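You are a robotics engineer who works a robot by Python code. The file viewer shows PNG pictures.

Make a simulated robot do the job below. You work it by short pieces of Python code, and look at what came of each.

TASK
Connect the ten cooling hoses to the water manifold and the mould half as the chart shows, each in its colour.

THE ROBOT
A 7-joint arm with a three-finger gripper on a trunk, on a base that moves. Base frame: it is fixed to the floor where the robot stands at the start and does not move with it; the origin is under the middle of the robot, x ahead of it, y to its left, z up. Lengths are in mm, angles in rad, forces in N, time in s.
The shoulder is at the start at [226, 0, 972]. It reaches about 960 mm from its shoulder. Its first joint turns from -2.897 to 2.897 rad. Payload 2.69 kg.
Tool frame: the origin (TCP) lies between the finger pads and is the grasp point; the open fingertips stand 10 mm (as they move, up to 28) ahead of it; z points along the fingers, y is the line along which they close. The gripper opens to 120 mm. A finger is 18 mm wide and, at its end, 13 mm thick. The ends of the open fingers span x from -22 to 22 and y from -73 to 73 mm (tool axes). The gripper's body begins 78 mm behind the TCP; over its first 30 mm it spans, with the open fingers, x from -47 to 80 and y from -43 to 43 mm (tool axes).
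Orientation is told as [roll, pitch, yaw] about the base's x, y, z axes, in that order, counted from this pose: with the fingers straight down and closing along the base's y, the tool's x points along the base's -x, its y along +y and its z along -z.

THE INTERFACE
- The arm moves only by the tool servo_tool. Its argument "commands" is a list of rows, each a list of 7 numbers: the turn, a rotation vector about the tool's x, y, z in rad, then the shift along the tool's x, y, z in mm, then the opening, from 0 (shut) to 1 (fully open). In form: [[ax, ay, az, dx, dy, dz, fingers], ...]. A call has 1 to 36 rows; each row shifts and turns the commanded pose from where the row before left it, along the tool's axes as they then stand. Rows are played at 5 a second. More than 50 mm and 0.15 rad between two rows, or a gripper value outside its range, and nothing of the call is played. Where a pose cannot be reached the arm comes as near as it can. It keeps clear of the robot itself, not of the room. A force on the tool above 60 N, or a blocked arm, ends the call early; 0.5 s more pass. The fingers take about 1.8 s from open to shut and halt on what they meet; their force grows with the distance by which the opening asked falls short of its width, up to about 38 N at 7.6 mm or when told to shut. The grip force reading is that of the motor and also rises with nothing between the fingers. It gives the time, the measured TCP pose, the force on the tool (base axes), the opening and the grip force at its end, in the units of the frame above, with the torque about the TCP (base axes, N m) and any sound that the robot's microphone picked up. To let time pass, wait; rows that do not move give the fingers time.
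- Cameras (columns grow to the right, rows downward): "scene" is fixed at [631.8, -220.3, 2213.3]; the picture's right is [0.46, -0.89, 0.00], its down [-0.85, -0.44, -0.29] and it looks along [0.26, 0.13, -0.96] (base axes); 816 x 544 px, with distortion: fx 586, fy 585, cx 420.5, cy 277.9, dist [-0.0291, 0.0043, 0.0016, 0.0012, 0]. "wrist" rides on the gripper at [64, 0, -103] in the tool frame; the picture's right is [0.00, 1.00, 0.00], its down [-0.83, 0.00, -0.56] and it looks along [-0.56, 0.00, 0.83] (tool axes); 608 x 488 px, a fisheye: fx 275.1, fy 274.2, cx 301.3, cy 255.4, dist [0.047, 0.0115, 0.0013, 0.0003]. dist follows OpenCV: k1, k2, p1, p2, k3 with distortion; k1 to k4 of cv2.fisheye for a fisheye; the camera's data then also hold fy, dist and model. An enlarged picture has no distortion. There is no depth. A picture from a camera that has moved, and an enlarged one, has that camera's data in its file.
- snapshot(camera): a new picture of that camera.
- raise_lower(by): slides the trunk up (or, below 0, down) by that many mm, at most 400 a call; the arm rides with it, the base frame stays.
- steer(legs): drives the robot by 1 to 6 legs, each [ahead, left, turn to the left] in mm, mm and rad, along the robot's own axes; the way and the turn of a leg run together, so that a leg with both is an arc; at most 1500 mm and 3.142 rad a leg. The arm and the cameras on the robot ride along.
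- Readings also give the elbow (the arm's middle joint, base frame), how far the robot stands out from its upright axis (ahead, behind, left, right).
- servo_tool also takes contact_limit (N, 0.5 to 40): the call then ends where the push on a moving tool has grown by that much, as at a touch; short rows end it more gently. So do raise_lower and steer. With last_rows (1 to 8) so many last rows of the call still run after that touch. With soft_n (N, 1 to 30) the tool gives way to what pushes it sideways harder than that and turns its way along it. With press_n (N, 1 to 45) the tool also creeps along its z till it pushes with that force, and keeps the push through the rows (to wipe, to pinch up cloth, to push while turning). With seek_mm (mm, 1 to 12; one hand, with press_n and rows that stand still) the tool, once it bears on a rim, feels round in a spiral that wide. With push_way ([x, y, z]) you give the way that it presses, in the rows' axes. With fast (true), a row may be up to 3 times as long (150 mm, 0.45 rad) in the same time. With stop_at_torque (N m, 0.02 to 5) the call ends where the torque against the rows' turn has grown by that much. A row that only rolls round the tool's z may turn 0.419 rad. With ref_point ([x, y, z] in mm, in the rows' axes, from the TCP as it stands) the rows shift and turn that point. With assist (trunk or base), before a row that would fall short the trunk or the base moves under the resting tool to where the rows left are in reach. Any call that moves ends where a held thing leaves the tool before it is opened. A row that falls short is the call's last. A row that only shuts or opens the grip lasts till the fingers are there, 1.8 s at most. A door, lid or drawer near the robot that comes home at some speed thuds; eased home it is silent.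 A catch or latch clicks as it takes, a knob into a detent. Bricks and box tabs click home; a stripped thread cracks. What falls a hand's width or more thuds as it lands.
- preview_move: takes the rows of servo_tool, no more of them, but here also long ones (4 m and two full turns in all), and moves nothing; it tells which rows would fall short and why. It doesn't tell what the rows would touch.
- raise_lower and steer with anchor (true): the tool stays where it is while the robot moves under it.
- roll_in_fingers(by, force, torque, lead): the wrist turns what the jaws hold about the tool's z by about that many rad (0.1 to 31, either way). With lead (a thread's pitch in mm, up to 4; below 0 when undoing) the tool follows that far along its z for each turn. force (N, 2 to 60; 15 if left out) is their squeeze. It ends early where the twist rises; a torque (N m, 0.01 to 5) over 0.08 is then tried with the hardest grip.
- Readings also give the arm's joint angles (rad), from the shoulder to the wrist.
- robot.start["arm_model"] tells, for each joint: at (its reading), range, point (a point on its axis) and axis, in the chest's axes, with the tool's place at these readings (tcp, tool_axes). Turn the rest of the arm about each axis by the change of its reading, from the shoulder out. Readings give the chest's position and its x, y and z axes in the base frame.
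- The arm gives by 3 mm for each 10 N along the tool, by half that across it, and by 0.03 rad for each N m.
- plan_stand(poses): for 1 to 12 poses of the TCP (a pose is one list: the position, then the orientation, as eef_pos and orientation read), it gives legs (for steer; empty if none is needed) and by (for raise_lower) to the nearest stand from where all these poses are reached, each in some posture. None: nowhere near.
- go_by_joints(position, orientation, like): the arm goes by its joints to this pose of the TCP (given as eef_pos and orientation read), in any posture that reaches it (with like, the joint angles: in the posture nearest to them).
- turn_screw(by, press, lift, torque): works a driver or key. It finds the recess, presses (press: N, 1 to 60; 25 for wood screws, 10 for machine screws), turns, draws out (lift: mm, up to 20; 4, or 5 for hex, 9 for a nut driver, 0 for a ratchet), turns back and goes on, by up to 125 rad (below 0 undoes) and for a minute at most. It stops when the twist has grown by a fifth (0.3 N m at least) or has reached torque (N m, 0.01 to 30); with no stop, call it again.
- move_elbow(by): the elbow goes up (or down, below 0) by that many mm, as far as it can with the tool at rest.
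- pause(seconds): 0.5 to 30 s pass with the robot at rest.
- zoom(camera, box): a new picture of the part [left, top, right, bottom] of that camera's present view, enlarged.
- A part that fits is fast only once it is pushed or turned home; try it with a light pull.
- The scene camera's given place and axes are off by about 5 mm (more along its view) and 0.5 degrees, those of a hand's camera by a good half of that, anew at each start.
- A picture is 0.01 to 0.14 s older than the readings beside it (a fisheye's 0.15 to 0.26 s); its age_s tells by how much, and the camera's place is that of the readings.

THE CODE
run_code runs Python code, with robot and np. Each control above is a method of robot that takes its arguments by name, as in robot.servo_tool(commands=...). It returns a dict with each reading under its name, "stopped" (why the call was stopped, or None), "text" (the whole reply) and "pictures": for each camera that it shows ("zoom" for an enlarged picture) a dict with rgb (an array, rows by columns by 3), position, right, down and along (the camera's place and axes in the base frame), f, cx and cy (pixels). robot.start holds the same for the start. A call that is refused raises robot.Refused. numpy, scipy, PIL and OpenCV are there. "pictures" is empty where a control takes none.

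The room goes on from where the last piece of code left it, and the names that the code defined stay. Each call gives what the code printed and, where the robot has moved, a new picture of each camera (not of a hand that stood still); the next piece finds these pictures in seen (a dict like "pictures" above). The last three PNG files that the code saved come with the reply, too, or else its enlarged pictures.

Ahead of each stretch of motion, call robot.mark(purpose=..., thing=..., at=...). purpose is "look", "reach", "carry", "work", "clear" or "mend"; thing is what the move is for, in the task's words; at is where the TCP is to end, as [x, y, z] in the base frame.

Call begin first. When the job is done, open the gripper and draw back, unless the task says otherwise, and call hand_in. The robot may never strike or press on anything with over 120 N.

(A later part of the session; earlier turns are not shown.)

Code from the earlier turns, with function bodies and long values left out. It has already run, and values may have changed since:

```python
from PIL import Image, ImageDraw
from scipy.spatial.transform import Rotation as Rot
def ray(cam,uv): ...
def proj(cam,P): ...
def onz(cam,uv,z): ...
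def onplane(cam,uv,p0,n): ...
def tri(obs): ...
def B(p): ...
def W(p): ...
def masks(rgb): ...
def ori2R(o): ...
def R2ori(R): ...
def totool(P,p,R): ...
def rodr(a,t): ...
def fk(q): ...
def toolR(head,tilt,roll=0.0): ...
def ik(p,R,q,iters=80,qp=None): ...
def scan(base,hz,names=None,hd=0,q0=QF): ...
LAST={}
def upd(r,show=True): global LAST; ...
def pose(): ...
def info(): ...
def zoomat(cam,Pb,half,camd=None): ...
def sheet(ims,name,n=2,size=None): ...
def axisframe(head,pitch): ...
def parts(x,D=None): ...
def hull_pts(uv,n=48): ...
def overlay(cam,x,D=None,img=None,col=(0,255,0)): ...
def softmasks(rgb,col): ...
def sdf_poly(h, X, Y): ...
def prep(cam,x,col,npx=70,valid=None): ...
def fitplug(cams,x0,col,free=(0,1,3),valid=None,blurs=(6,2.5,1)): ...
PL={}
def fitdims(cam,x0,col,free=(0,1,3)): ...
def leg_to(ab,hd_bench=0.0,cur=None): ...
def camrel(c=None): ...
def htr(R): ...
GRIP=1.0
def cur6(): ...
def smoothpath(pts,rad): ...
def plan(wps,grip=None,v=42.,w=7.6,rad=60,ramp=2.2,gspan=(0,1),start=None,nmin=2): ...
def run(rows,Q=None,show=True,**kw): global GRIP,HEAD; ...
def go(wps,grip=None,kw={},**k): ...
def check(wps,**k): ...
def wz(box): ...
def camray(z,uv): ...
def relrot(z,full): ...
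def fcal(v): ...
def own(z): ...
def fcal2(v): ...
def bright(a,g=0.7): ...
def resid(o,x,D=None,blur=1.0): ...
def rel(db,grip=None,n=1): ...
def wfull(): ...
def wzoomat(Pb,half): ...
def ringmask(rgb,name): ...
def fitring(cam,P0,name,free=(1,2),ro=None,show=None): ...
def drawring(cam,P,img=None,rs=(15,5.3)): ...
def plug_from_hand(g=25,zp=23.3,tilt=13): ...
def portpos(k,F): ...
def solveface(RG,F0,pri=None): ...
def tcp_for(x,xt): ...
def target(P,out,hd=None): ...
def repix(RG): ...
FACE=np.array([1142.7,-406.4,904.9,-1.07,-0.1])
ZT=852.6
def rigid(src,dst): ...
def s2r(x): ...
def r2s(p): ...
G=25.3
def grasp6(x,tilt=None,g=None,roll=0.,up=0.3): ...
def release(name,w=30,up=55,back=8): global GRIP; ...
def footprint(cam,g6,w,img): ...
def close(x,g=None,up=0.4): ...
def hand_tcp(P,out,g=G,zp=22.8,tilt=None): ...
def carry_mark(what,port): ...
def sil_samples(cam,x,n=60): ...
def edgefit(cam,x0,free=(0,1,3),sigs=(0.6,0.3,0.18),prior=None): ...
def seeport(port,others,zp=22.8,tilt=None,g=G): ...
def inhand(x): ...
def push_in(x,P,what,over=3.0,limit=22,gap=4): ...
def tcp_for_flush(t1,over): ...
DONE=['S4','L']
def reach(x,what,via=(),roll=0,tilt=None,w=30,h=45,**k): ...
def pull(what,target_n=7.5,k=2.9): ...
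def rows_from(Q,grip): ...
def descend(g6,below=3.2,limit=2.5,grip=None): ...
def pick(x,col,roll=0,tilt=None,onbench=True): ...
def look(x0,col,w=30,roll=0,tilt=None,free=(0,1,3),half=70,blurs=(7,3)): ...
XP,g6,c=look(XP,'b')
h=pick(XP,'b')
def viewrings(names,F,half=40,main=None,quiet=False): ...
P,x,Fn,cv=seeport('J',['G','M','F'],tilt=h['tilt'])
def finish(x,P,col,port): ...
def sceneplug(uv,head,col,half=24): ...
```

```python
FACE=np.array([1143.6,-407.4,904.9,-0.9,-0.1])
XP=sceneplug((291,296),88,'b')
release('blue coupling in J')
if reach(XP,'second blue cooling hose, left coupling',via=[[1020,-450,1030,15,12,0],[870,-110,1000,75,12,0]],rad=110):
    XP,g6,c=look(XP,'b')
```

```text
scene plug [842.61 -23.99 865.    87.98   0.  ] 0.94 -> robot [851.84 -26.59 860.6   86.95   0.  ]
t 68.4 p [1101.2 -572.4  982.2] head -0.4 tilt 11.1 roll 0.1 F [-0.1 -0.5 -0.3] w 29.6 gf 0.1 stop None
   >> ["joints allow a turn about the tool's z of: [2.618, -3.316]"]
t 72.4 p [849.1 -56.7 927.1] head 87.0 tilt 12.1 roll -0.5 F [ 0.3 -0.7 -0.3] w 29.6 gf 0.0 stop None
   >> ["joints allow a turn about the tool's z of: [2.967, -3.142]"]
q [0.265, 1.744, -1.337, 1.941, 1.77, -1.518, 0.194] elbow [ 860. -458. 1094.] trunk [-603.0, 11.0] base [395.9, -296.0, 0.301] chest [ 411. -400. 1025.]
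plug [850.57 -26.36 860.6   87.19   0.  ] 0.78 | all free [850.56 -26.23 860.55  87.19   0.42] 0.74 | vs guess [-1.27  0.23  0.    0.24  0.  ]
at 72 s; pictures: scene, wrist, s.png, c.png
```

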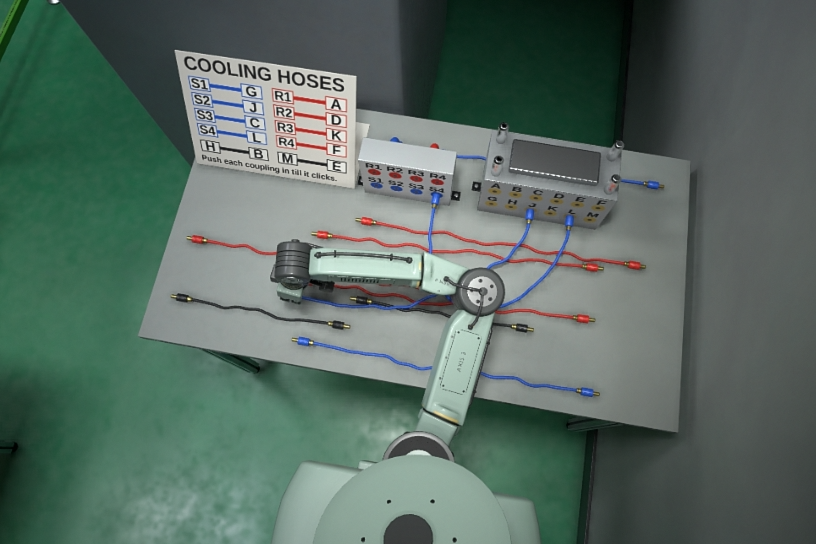

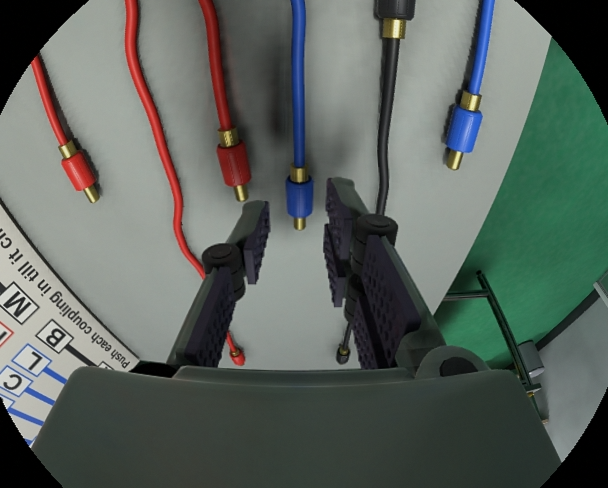

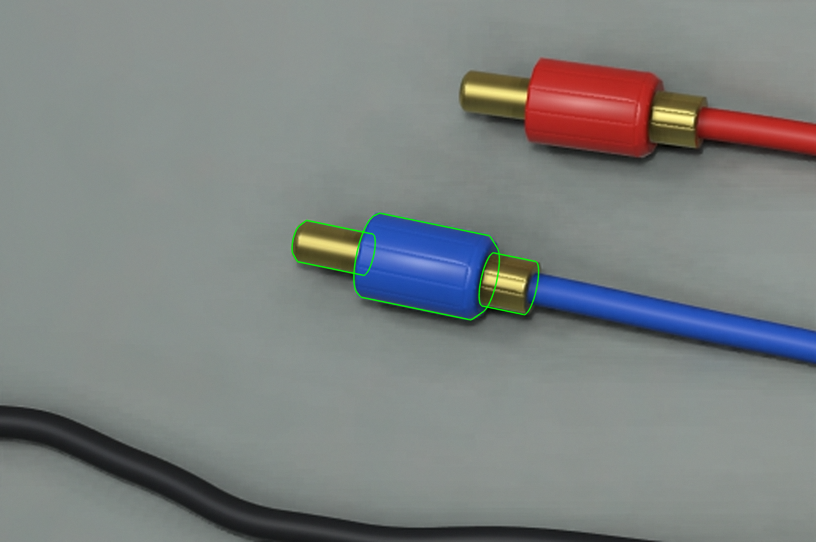

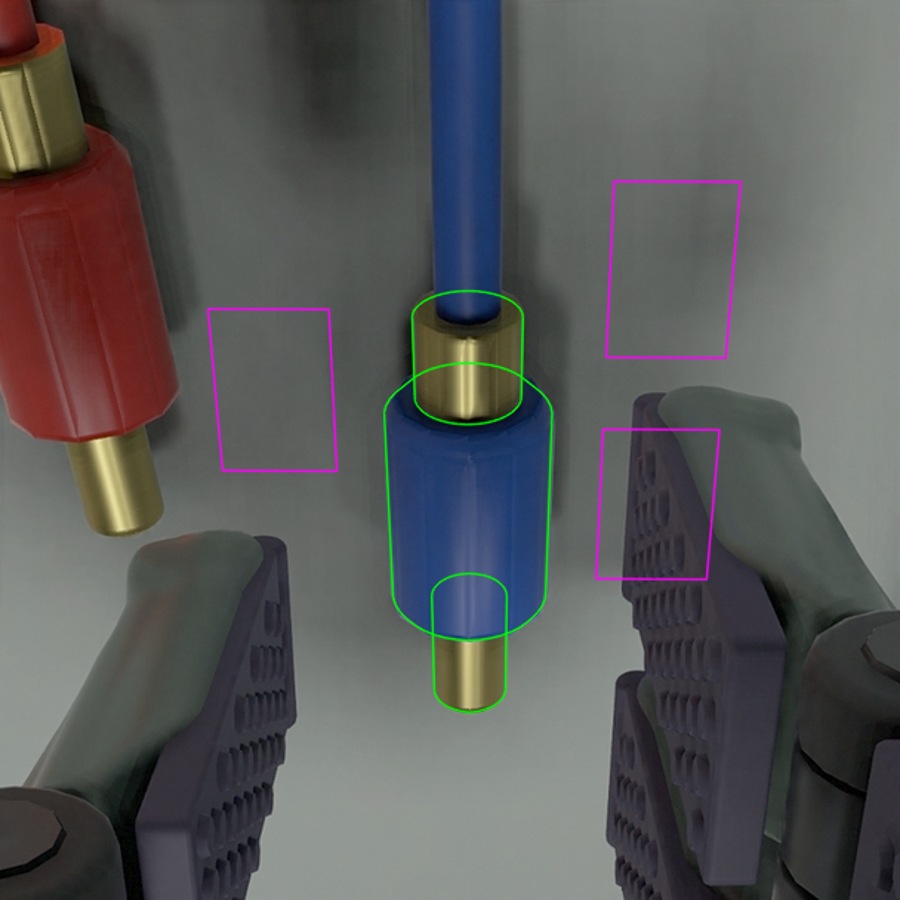

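```python
def carry(what,port,via,h,out=33.5,**k):
    carry_mark(what,port); k.setdefault('rad',90)
    t=hand_tcp(portpos(port,FACE),out,tilt=h['tilt'],zp=h['zp'])
    c=cur6(); wps=[np.array([np.nan if v is None else v for v in w],float) for w in via]
    wps[0]=np.where(np.isnan(wps[0]),c,wps[0])
    for w in wps[1:]: w[:]=np.where(np.isnan(w),t,w)
    rows,Q=plan(wps+[t],**k); pv=robot.preview_move(commands=rows[:36])['text']
    if 'every row is in reach' not in pv: print('PREVIEW',pv); return False
    r=run(rows,Q); return not r['stopped']
N=None
h=pick(XP,'b')
if h and carry('second blue cooling hose','S2',[[N,N,990,80,N,N],[950,-190,1040,30,N,N],[1030,N,975,2,N,N]],h):
    P,x,Fn,cv=seeport('S2',['G','A','H'],tilt=h['tilt'],zp=h['zp'])
```

```text
descend: dz -0.7 touch [-0.9 -0.2  0.4]
at grasp [849.54 -27.   859.92  87.1    0.  ] 0.83 {'g': 24.7, 'y': -0.5, 'zp': 22.8, 'tilt': 11.8, 'yaw': -0.3, 'yfront': -0.6} free z 860.7
t 76.4 p [850.5 -56.9 881.6] head 87.4 tilt 11.8 roll 0.0 F [ 0.6  0.9 -0.2] w 19.1 gf 38.3 stop None
   >> ["joints allow a turn about the tool's z of: [2.967, -3.142]"]
t 80.1 p [1080.3 -242.5  926.4] head -0.8 tilt 11.6 roll 0.2 F [-0.4  0.5  0.5] w 19.1 gf 38.3 stop None
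   >> ["joints allow a turn about the tool's z of: [1.92, -4.014]"]
 S2(r15.17 n91) G(r15.54 n120) A(r15.65 n72) H(r15.53 n120)
face [1141.4  -407.76  905.35   -0.95   -0.09] res 0.15
plug [1110.73 -243.25  903.96   -1.39   -0.23] 0.67 {'g': 25.8, 'y': -0.2, 'zp': 22.8, 'tilt': 11.8, 'yaw': -0.6, 'yfront': -0.4}
free [1109.84 -243.12  904.92   -1.3    -0.05] 0.69 {'g': 25.1, 'y': -0.1, 'zp': 21.9, 'tilt': 11.6, 'yaw': -0.5, 'yfront': -0.3}
port [1144.14 -242.69  905.09] port-plug [33.4   0.56  1.13]
at 80 s; pictures: scene, wrist, g.png, c.png
```

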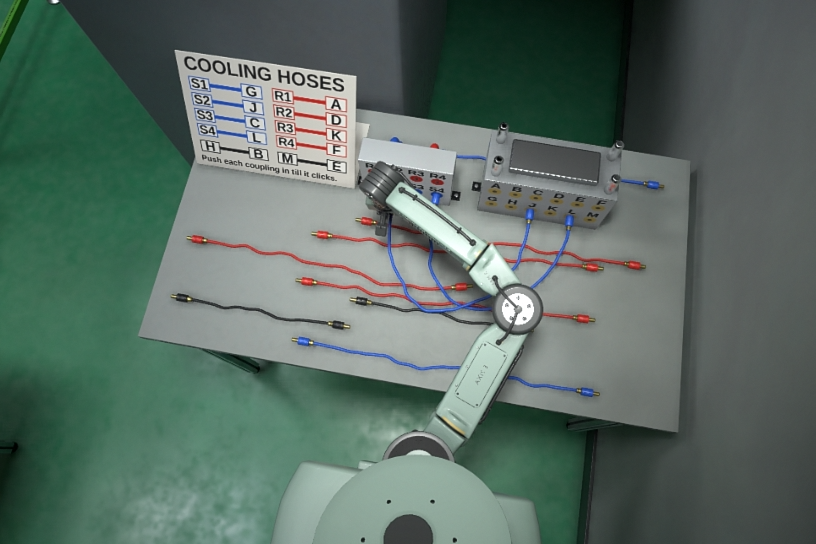

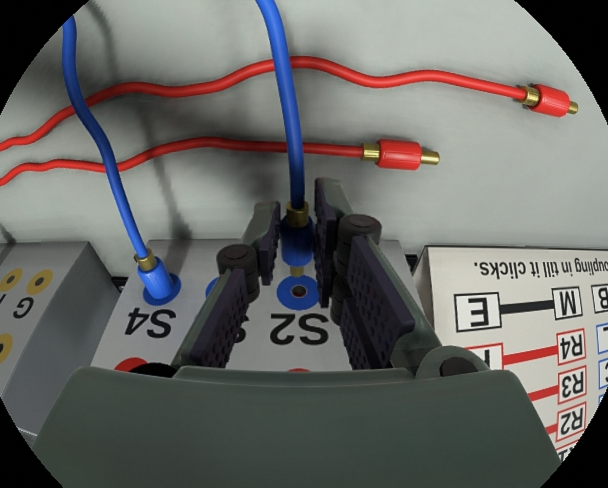

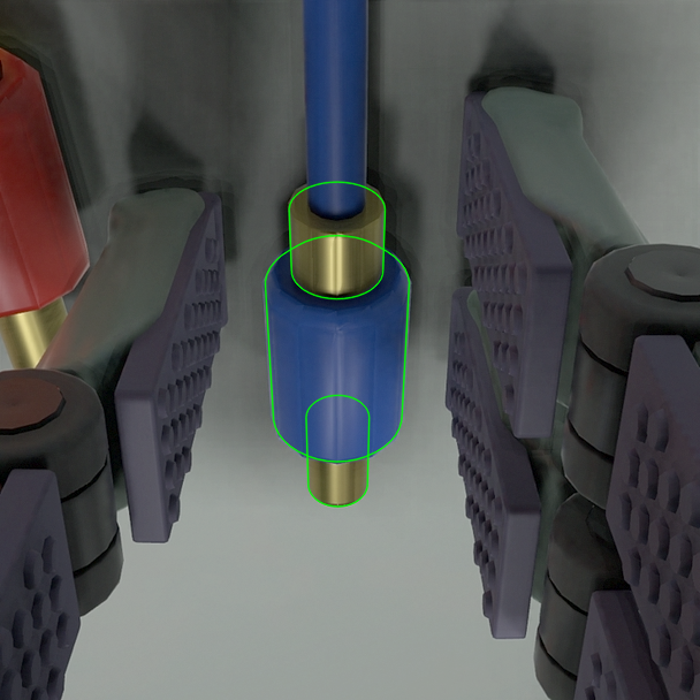

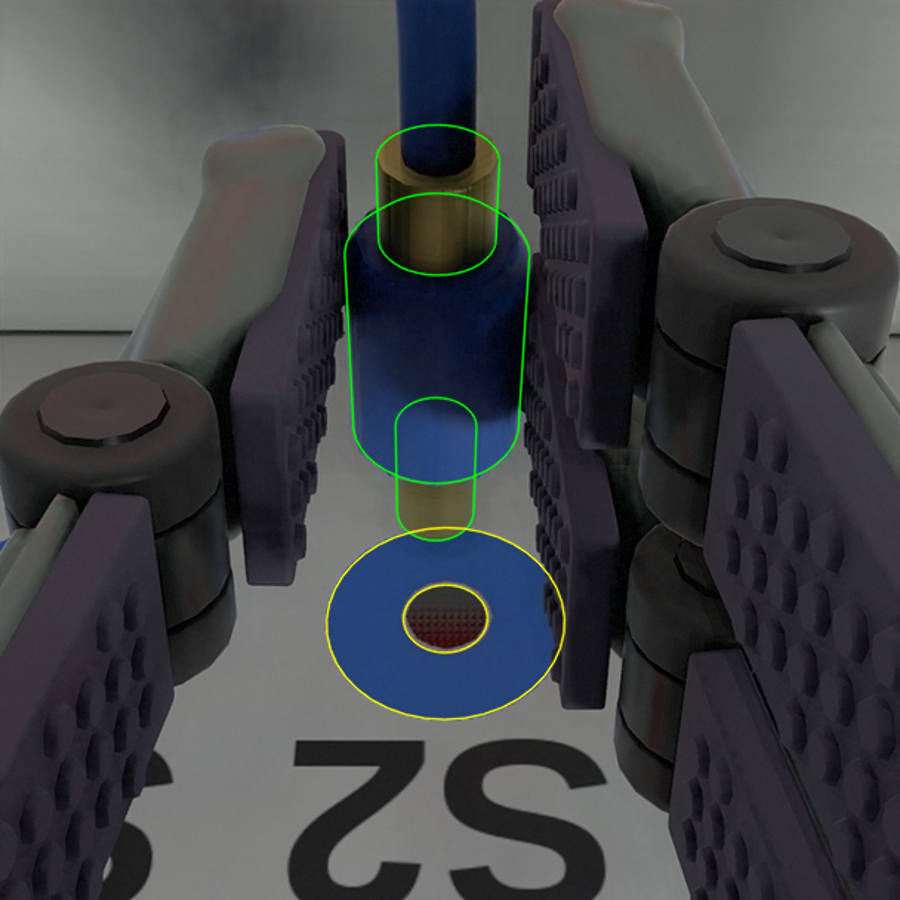

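```python
if finish(x,P,'b','S2'):
    XP=sceneplug((302,342),90,'b')
    release('blue coupling in S2')
    if reach(XP,'third blue cooling hose, left coupling',via=[[980,-210,1030,25,12,0],[780,-120,1000,80,12,0]],rad=100):
        XP,g6,c=look(XP,'b')
```

```text
t 83.1 p [1114.2 -241.4  928.2] head -0.4 tilt 11.4 roll 0.2 F [-10.4  -1.3  -0.5] w 19.1 gf 38.0 stop None
   >> ["joints allow a turn about the tool's z of: [2.094, -3.84]"]
short of flush by [-0.6 -0.7 -0.8] torque [-0.03  0.22 -0.05]
NO SNAP
at 83 s; pictures: scene, wrist, in.png
```

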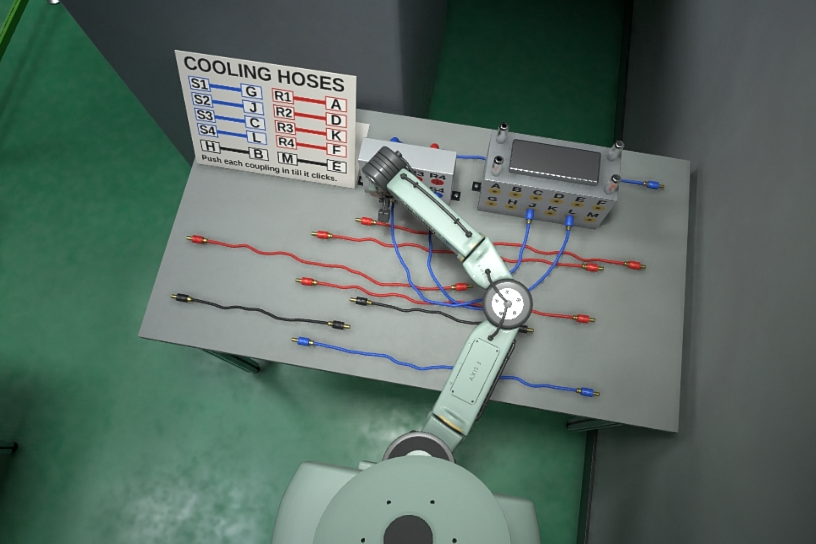

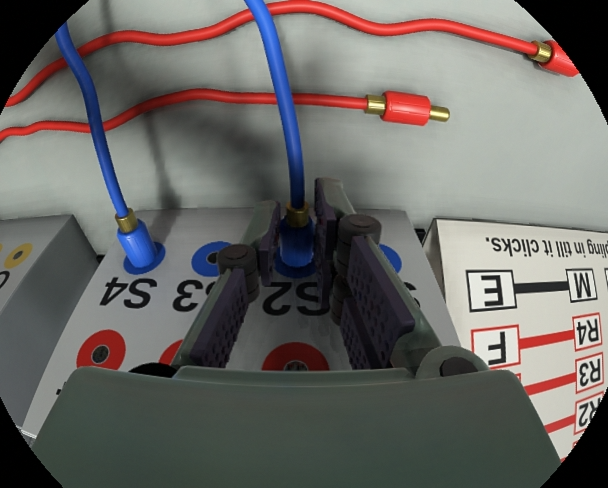

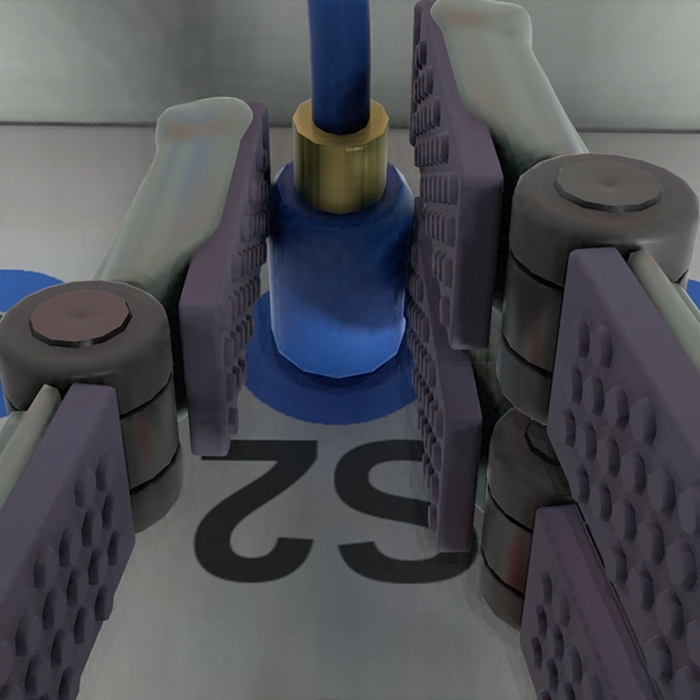

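```python
def more(dist=3.5,limit=18):
    d=axisframe(FACE[3],0)[0]; return run(rel(d*dist,n=2),contact_limit=limit)
def finish(x,P,col,port,over=5.0):
    name={'b':'blue','r':'red','k':'black'}[col]
    r=push_in(x,P,'push the %s coupling into %s'%(name,port),over=over)
    if 'snap' not in r['text'] and not r['stopped'] and abs(B(r['wrist_force'])[0])<19: r=more(3)
    if 'snap' in r['text']: ok=pull('the %s coupling in %s'%(name,port))
    else: ok=False; print('NO SNAP')
    c=own(wz([220,180,380,340])); Image.fromarray(bright(c['rgb'])).resize((700,700),Image.BICUBIC).save('in.png')
    if ok: DONE.append(port)
    return ok
r=more()
if 'snap' in r['text'] and pull('the blue coupling in S2'):
    DONE.append('S2')
    c=own(wz([220,180,380,340])); Image.fromarray(bright(c['rgb'])).resize((700,700),Image.BICUBIC).save('in.png')
    XP=sceneplug((302,342),90,'b')
    release('blue coupling in S2')
    if reach(XP,'third blue cooling hose, left coupling',via=[[980,-210,1030,25,12,0],[780,-120,1000,80,12,0]],rad=100):
        XP,g6,c=look(XP,'b')
```

```text
t 83.7 p [1115.7 -241.   927.2] head -0.3 tilt 11.3 roll 0.1 F [-13.8  -2.6  -0.7] w 19.1 gf 38.1 stop None
   >> ["joints allow a turn about the tool's z of: [2.094, -3.84]", 'heard: snap']
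pull 7.3 mm: force 4.2 N, moved -0.8 mm HOLDS None []
scene plug [738.91 -75.64 865.    89.57   0.  ] 0.91 -> robot [747.23 -76.37 860.6   88.55   0.  ]
t 86.7 p [1106.6 -240.2  982.2] head -0.3 tilt 11.6 roll 0.3 F [-1.1 -0.9  0.7] w 29.5 gf 0.2 stop None
   >> ["joints allow a turn about the tool's z of: [2.094, -3.84]"]
t 90.1 p [ 746.3 -107.3  927.1] head 88.5 tilt 11.6 roll -0.3 F [-0.2 -0.4  0.4] w 29.5 gf 0.0 stop None
   >> ["joints allow a turn about the tool's z of: [2.618, -3.491]"]
q [0.36, 1.756, -1.241, 2.283, 1.84, -1.511, 0.426] elbow [ 852. -496. 1100.] trunk [-602.0, 11.0] base [395.9, -296.0, 0.301] chest [ 412. -401. 1025.]
plug [746.02 -79.1  860.6   88.54   0.  ] 0.77 | all free [746.16 -77.11 858.14  88.52   1.28] 0.76 | vs guess [-1.21 -2.72  0.   -0.    0.  ]
at 90 s; pictures: scene, wrist, in.png, s.png, c.png
```

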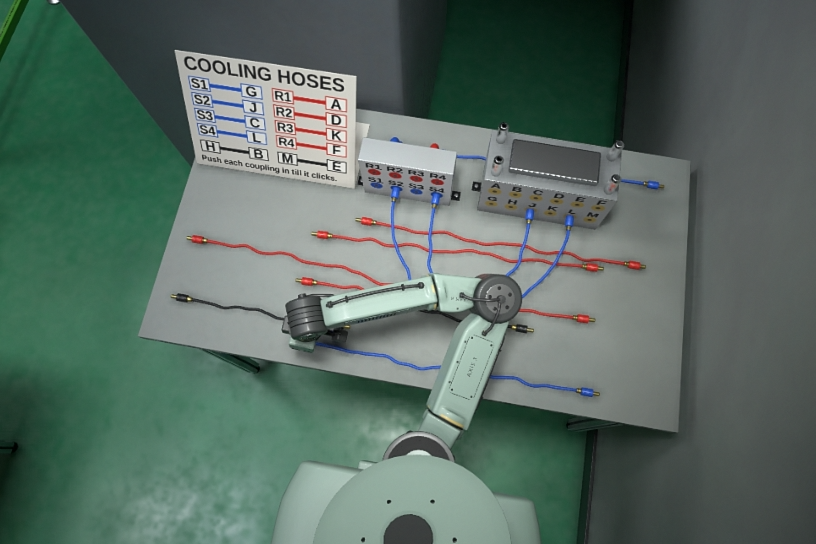

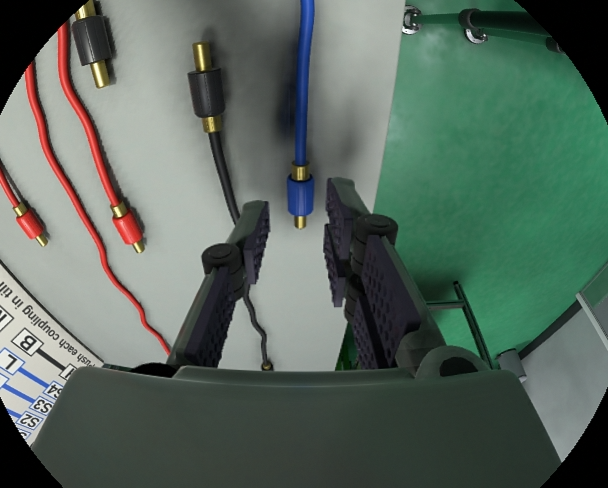

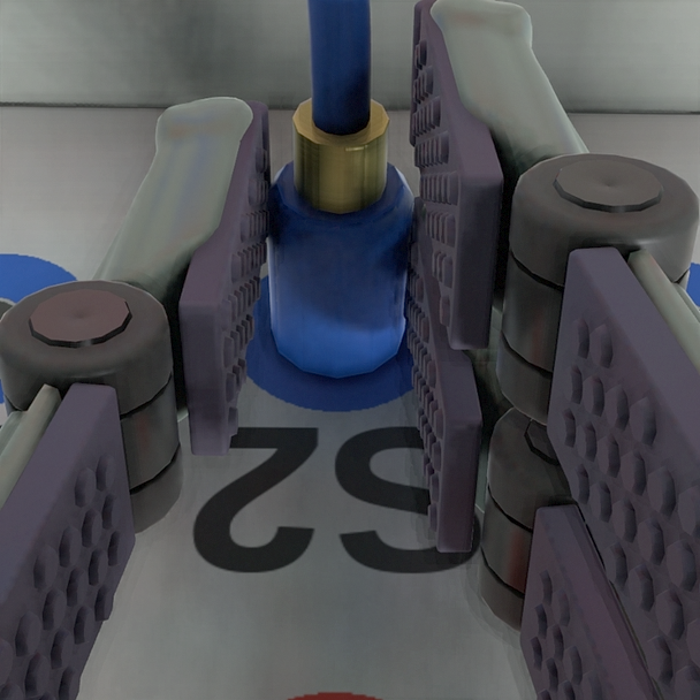

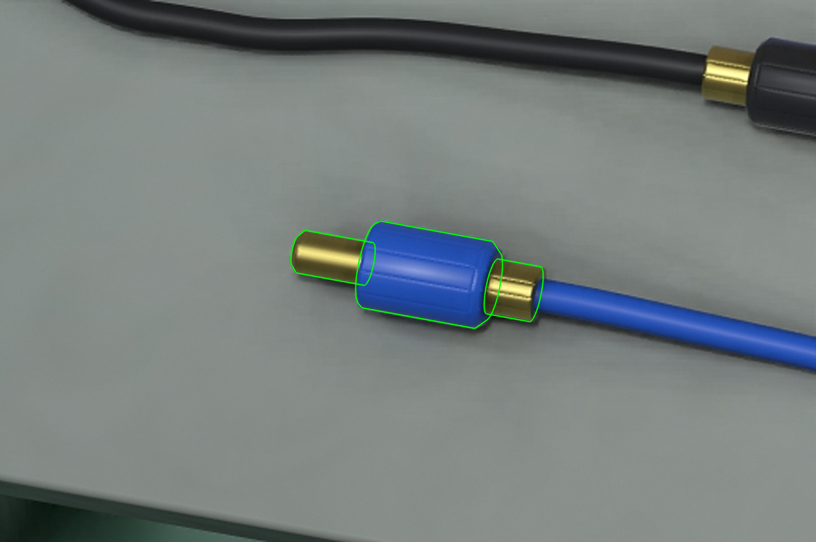

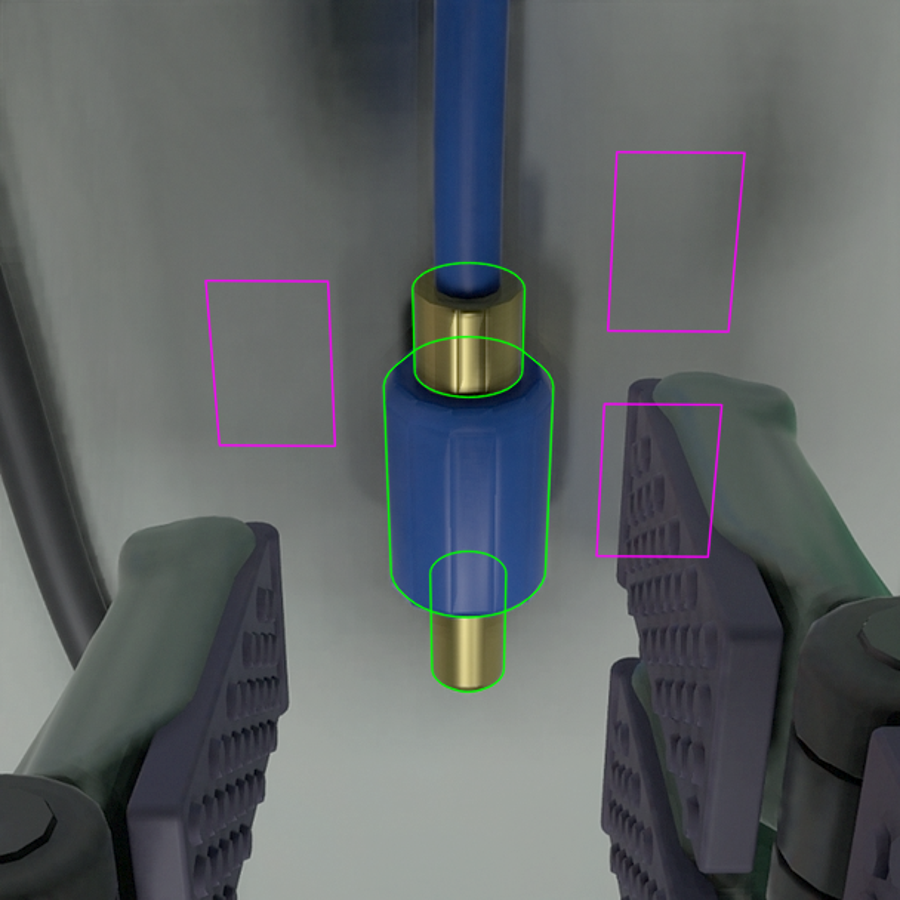

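```python
ZA=860.0; XP[2]=859.8; XP[1]+=0.6
h=pick(XP,'b')
if h and carry('third blue cooling hose','S3',[[765,N,990,80,N,N],[960,-210,1050,35,N,N],[1055,N,985,2,N,N]],h):
    P,x,Fn,cv=seeport('S3',['G','H','A','R1','S1'],tilt=h['tilt'],zp=h['zp'])
```

```text
descend: dz 1.3 touch [0.2 0.3 0.5]
at grasp [745.07 -78.01 861.12  88.59   0.  ] 0.84 {'g': 24.1, 'y': 0.1, 'zp': 22.8, 'tilt': 12.1, 'yaw': 0.1, 'yfront': 0.2} free z 861.3
t 94.0 p [ 744.4 -109.7  882.9] head 88.5 tilt 12.0 roll 0.1 F [-0.7 -0.1 -0.4] w 18.7 gf 32.9 stop None
   >> ["joints allow a turn about the tool's z of: [2.618, -3.316]"]
t 97.7 p [1082.  -291.3  926.6] head -1.1 tilt 12.0 roll 0.2 F [ 0.9 -0.1 -0.8] w 18.7 gf 38.0 stop None
   >> ["joints allow a turn about the tool's z of: [1.92, -4.014]"]
 S3(r15.08 n88) G(r15.44 n120) H(r15.42 n120) A(r15.35 n116) R1(r14.80 n42) S1(r15.04 n120)
face [1142.22 -406.95  905.5    -1.     -0.06] res 0.31
plug [1113.15 -292.04  904.27   -1.16   -0.07] 0.76 {'g': 26.4, 'y': -0.2, 'zp': 22.8, 'tilt': 12.1, 'yaw': -0.1, 'yfront': -0.2}
free [1112.78 -292.02  904.8    -1.12    0.32] 0.77 {'g': 26.1, 'y': -0.2, 'zp': 22.4, 'tilt': 11.7, 'yaw': -0.1, 'yfront': -0.2}
port [1144.22 -291.7   905.43] port-plug [31.07  0.35  1.16]
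at 98 s; pictures: scene, wrist, g.png, c.png
```

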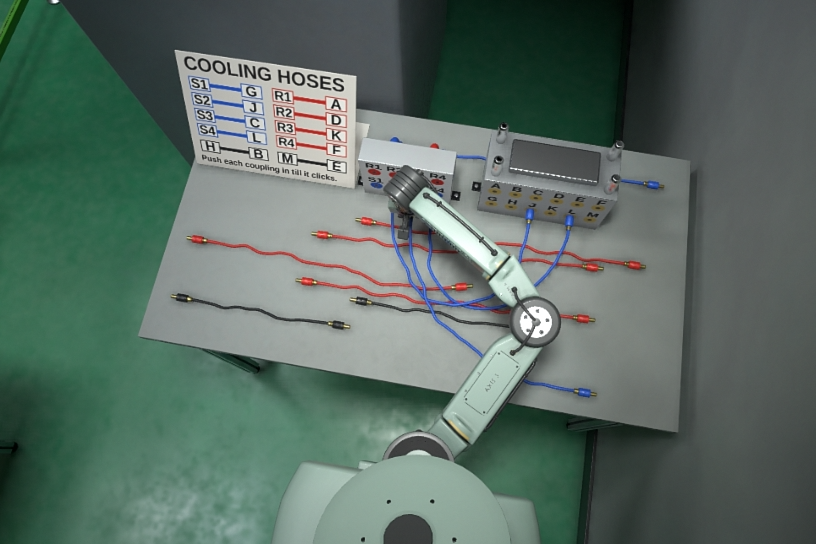

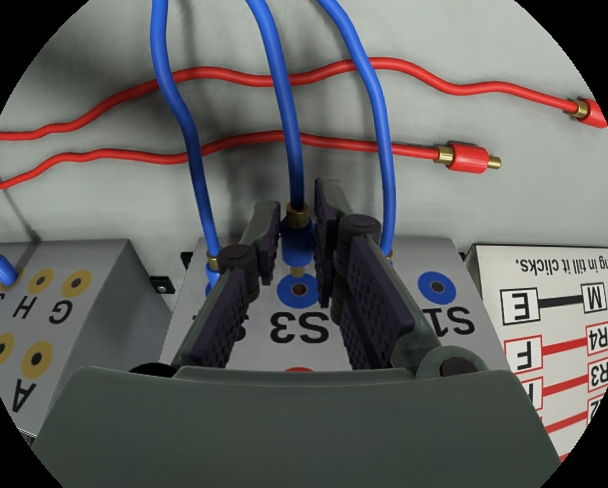

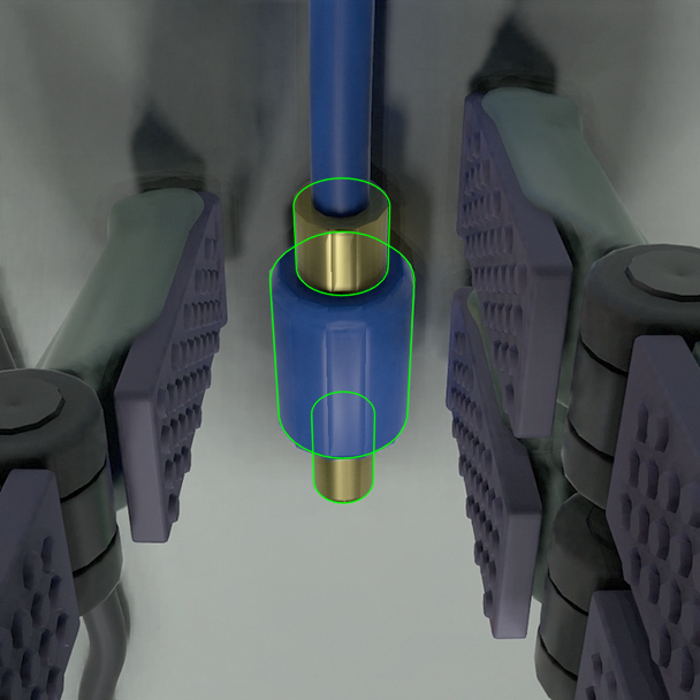

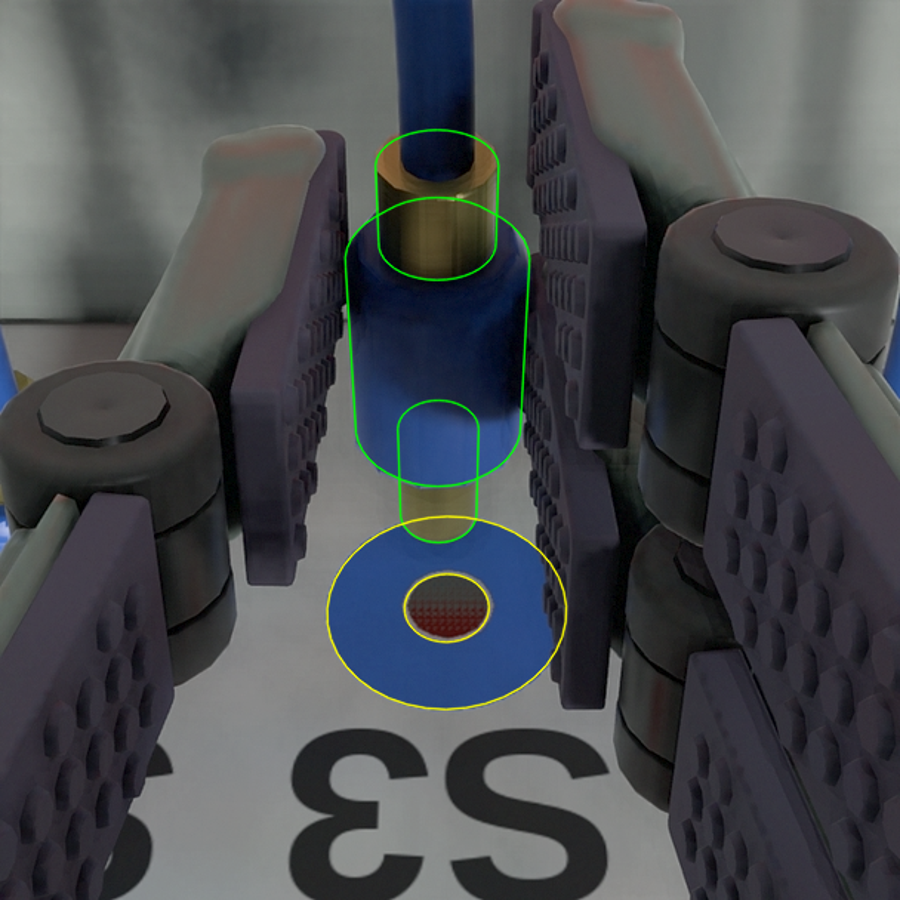

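```python
ZA=860.4
if finish(x,P,'b','S3'):
    XP=sceneplug((634,265),-90,'r')
    release('blue coupling in S3')
    if reach(XP,'red cooling hose, right coupling',via=[[1050,-400,1020,-15,12,0],[1045,-760,1000,-85,12,0]],rad=100):
        XP,g6,c=look(XP,'r')
```

```text
t 100.3 p [1113.9 -290.6  927.4] head -0.7 tilt 11.6 roll -0.1 F [-15.2  -3.8   1.3] w 18.7 gf 38.0 stop None
   >> ["joints allow a turn about the tool's z of: [2.094, -3.84]", 'heard: snap']
short of flush by [-0.9 -0.5  0.3] torque [-0.06  0.28 -0.08]
pull 7.8 mm: force 4.2 N, moved -0.3 mm HOLDS None []
scene plug [1058.9  -847.4   865.    -89.98    0.  ] 0.94 -> robot [1053.34 -853.75  860.4   -91.      0.  ]
t 103.5 p [1103.2 -290.8  982.4] head -0.7 tilt 12.3 roll 0.2 F [-0.5  0.3  0.5] w 29.6 gf 0.1 stop None
   >> ["joints allow a turn about the tool's z of: [2.094, -3.84]"]
t 107.4 p [1054.5 -823.1  928.5] head -90.6 tilt 12.0 roll -0.4 F [ 1.3 -0.4  0.7] w 29.6 gf 0.1 stop None
   >> ["joints allow a turn about the tool's z of: [1.571, -4.363]"]
q [1.08, 1.796, -1.571, 0.939, 1.543, -1.682, 1.426] elbow [ 707. -694. 1103.] trunk [-600.0, 13.0] base [395.9, -296.0, 0.301] chest [ 413. -399. 1023.]
plug [1058.66 -854.92  860.4   -90.75    0.  ] 0.64 | all free [1058.63 -853.19  862.81  -90.82   -0.62] 0.63 | vs guess [ 5.32 -1.17  0.    0.26  0.  ]
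at 107 s; pictures: scene, wrist, in.png, s.png, c.png
```

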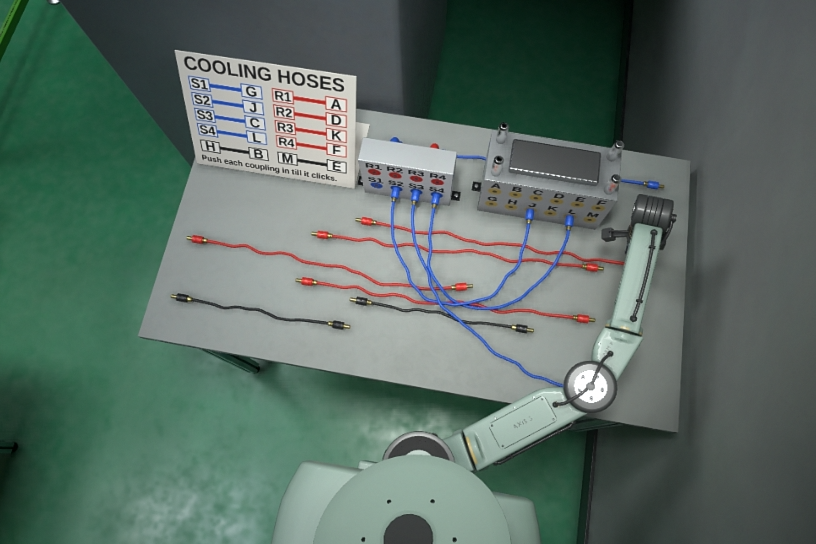

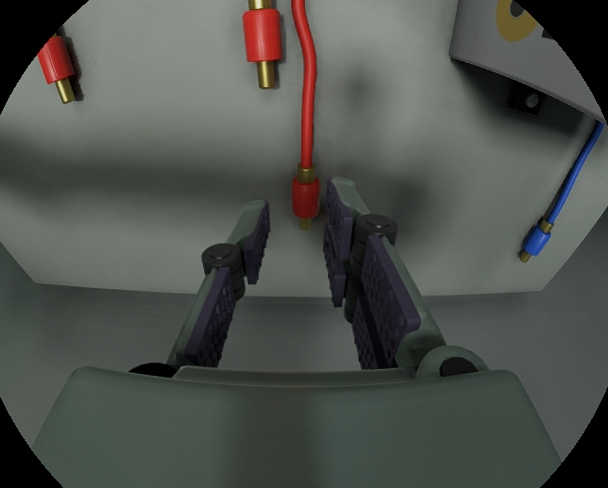

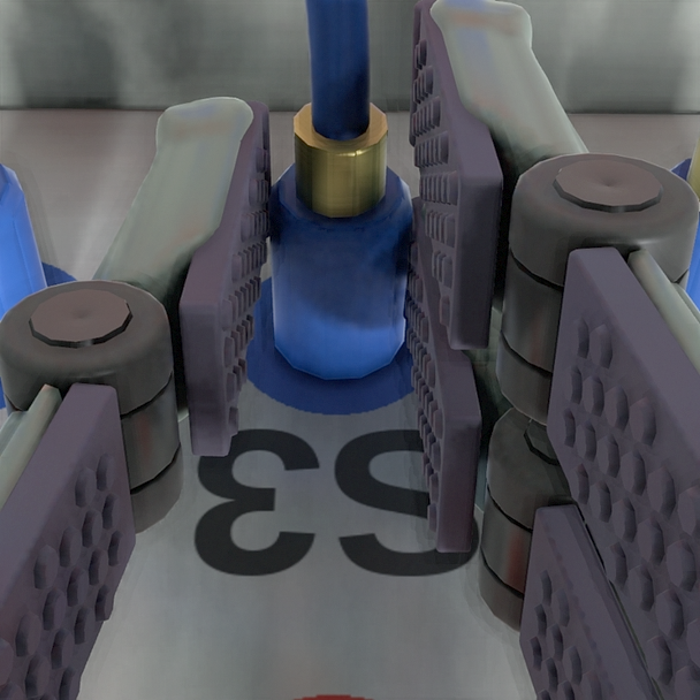

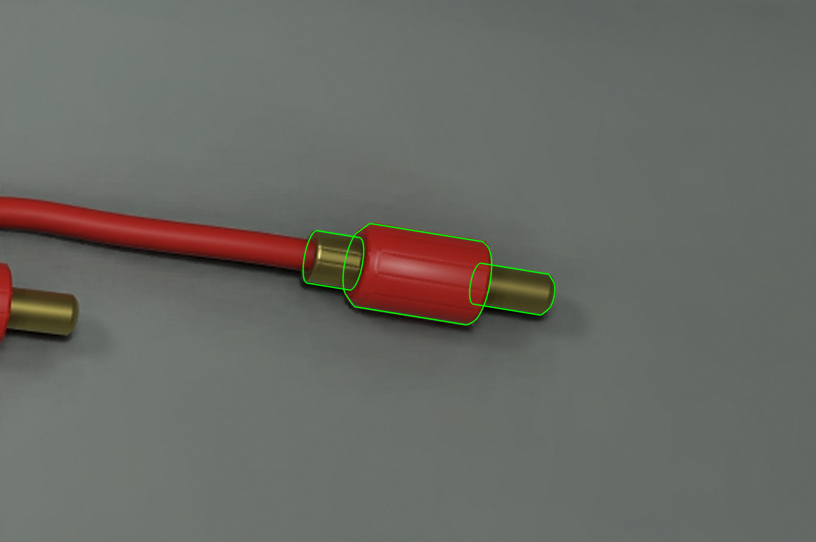

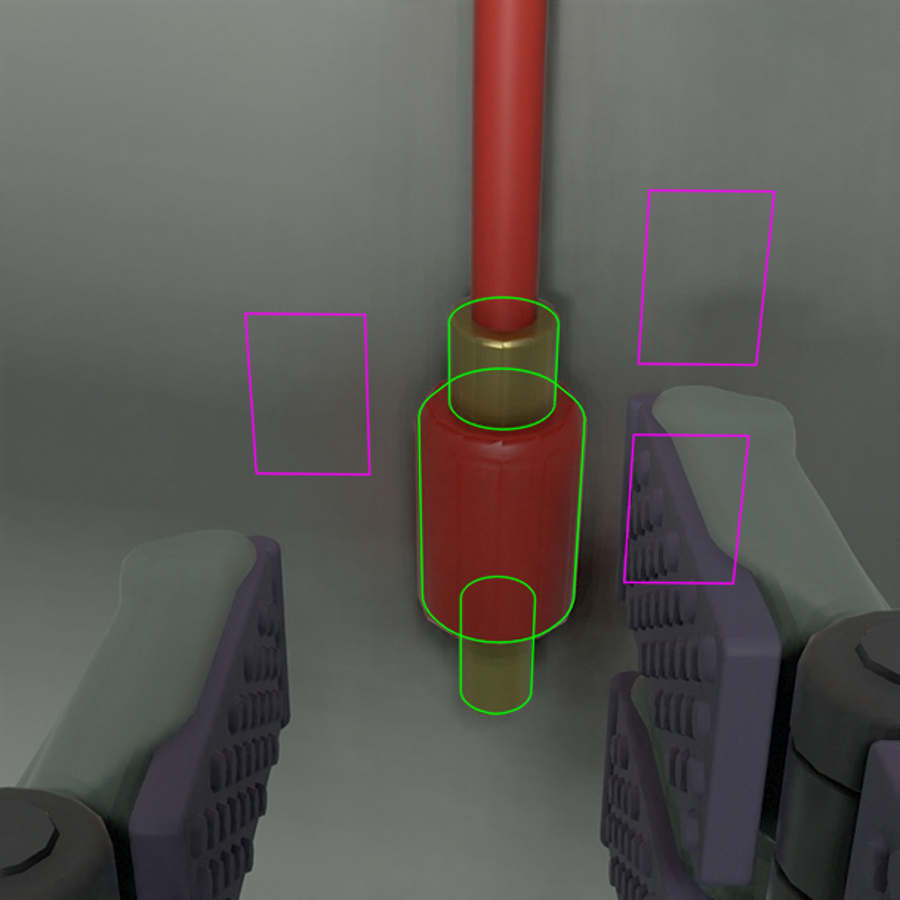

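```python
cb=wzoomat(s2r(PL['b4R'])[:3]+[4,15,0],35); xb4,e=fitplug([cb],s2r(PL['b4R'])+[5,0,0,0,0],'b',blurs=(8,3)); print('b4R',xb4,'mould corner',B(onz(wfull(),(451,58),ZT)))
XP[2]=861.2; XP[1]+=0.5
h=pick(XP,'r')
if h and carry('red cooling hose','K',[[1045,-815,960,-84,N,N],[960,-700,985,-40,N,N],[1040,N,965,-3,N,N]],h,rad=70):
    P,x,Fn,cv=seeport('K',['G','H','A','B','F','M'],tilt=h['tilt'],zp=h['zp'])
```

```text
b4R [1281.55 -891.12  860.4   -90.98    0.  ] mould corner [1142.   -745.59  852.6 ]
descend: dz -1.0 touch [0.2 0.8 0.8]
at grasp [1056.97 -855.46  860.22  -91.47    0.  ] 0.73 {'g': 25.8, 'y': -0.9, 'zp': 22.8, 'tilt': 12.1, 'yaw': -0.1, 'yfront': -0.9} free z 861.0
t 111.5 p [1058.1 -826.   882.6] head -91.4 tilt 12.1 roll 0.1 F [ 0.8  0.6 -0.4] w 19.4 gf 32.9 stop None
   >> ["joints allow a turn about the tool's z of: [1.571, -4.363]"]
t 114.9 p [1074.5 -618.   927.2] head -0.6 tilt 12.3 roll 0.3 F [-0.4 -0.2  0.6] w 19.4 gf 37.6 stop None
   >> ["joints allow a turn about the tool's z of: [2.618, -3.316]"]
 K(r15.03 n108) G(r14.97 n120) H(r14.99 n112) A(r14.97 n83) B(r14.91 n41) F(r14.92 n39) M(r15.26 n120)
face [1143.83 -407.25  904.24   -0.93   -0.01] res 0.64
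plug [1105.28 -618.76  905.02   -1.55    0.22] 0.66 {'g': 25.9, 'y': -0.1, 'zp': 22.8, 'tilt': 12.1, 'yaw': -1.0, 'yfront': -0.6}
free [1103.92 -618.71  906.37   -1.49   -0.08] 0.68 {'g': 24.9, 'y': -0.1, 'zp': 21.3, 'tilt': 12.4, 'yaw': -0.9, 'yfront': -0.5}
port [1140.39 -620.37  903.69] port-plug [35.11 -1.61 -1.33]
at 115 s; pictures: scene, wrist, g.png, c.png
```

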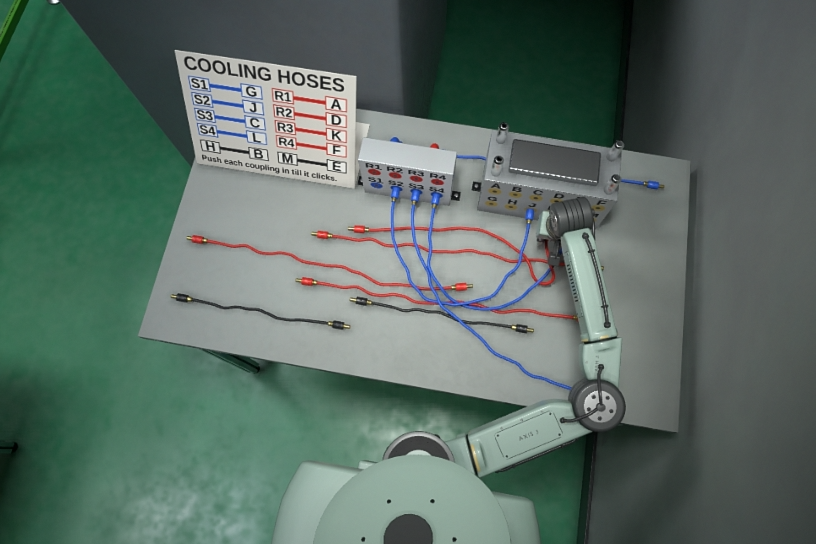

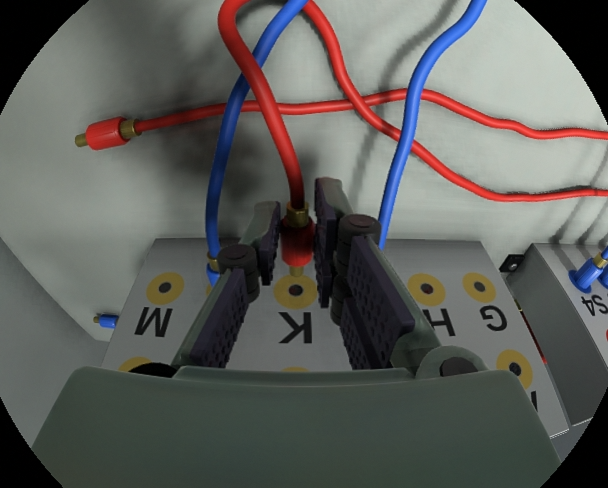

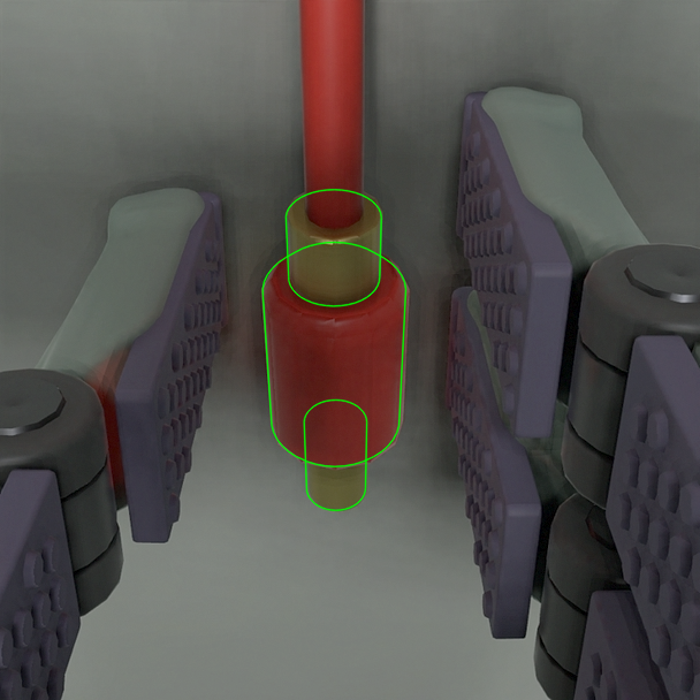

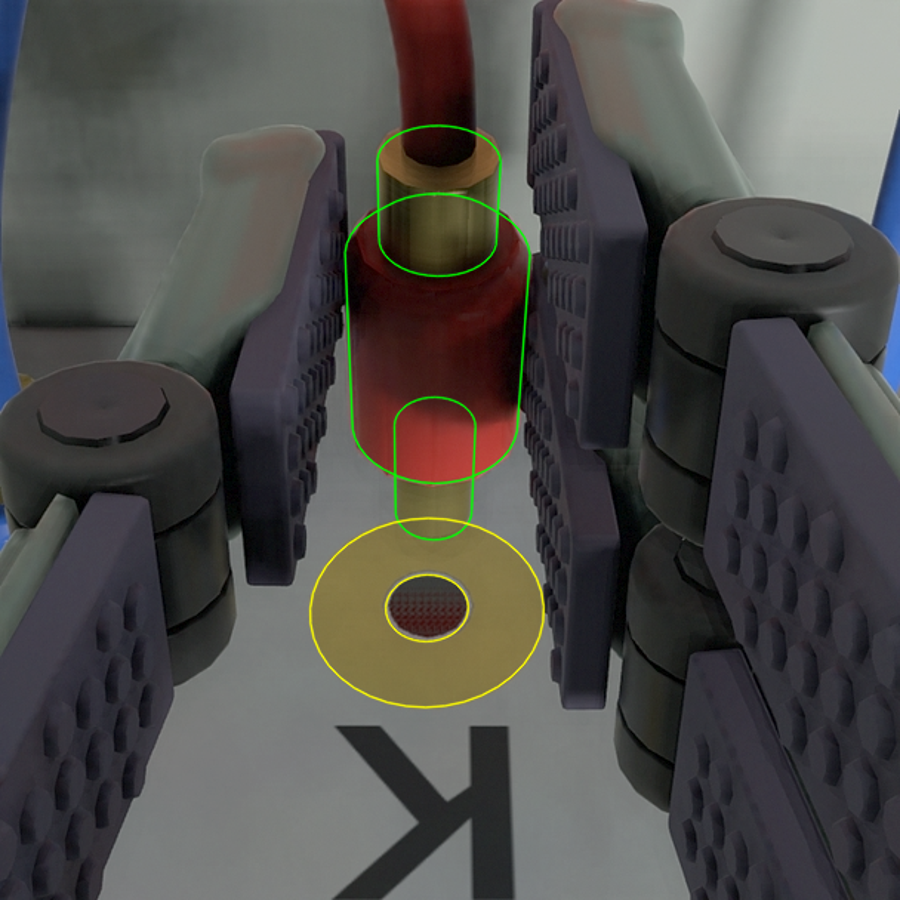

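```python
P[2]+=0.4
if finish(x,P,'r','K'):
    XP=sceneplug((358,229),100,'r')
    release('red coupling in K')
    if reach(XP,'red cooling hose, left coupling',via=[[1040,-520,1030,10,12,0],[1030,-230,1010,85,12,0]],rad=90,h=55):
        XP,g6,c=look(XP,'r')
```

```text
t 118.1 p [1110.9 -620.   927.8] head 0.2 tilt 11.2 roll 0.1 F [-18.7   2.8   1.4] w 19.4 gf 37.4 stop None
   >> ["joints allow a turn about the tool's z of: [2.618, -3.142]", 'heard: snap']
short of flush by [-1.2 -0.  -1.4] torque [0.09 0.35 0.12]
pull 9.0 mm: force 4.5 N, moved -0.7 mm HOLDS None []
scene plug [1036.38 -146.47  865.     97.78    0.  ] 0.95 -> robot [1043.39 -152.53  860.4    96.75    0.  ]
t 121.1 p [1099.5 -620.4  980.5] head 0.2 tilt 12.3 roll -0.2 F [-0.3 -0.7  0.9] w 29.5 gf 0.0 stop None
   >> ["joints allow a turn about the tool's z of: [2.793, -3.142]"]
t 124.8 p [1046.9 -183.4  940.9] head 96.6 tilt 12.0 roll 0.2 F [ 1.   0.1 -0.7] w 29.5 gf 0.1 stop None
   >> ["joints allow a turn about the tool's z of: [3.84, -2.269]"]
q [0.419, 1.686, -1.321, 1.449, 1.784, -1.662, -0.613] elbow [ 852. -515. 1076.] trunk [-605.0, 8.0] base [395.9, -296.0, 0.301] chest [ 411. -400. 1027.]
plug [1043.58 -153.35  860.4    97.03    0.  ] 0.85 | all free [1043.57 -152.44  859.15   97.08   -0.05] 0.83 | vs guess [ 0.19 -0.82  0.    0.28  0.  ]
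at 125 s; pictures: scene, wrist, in.png, s.png, c.png
```

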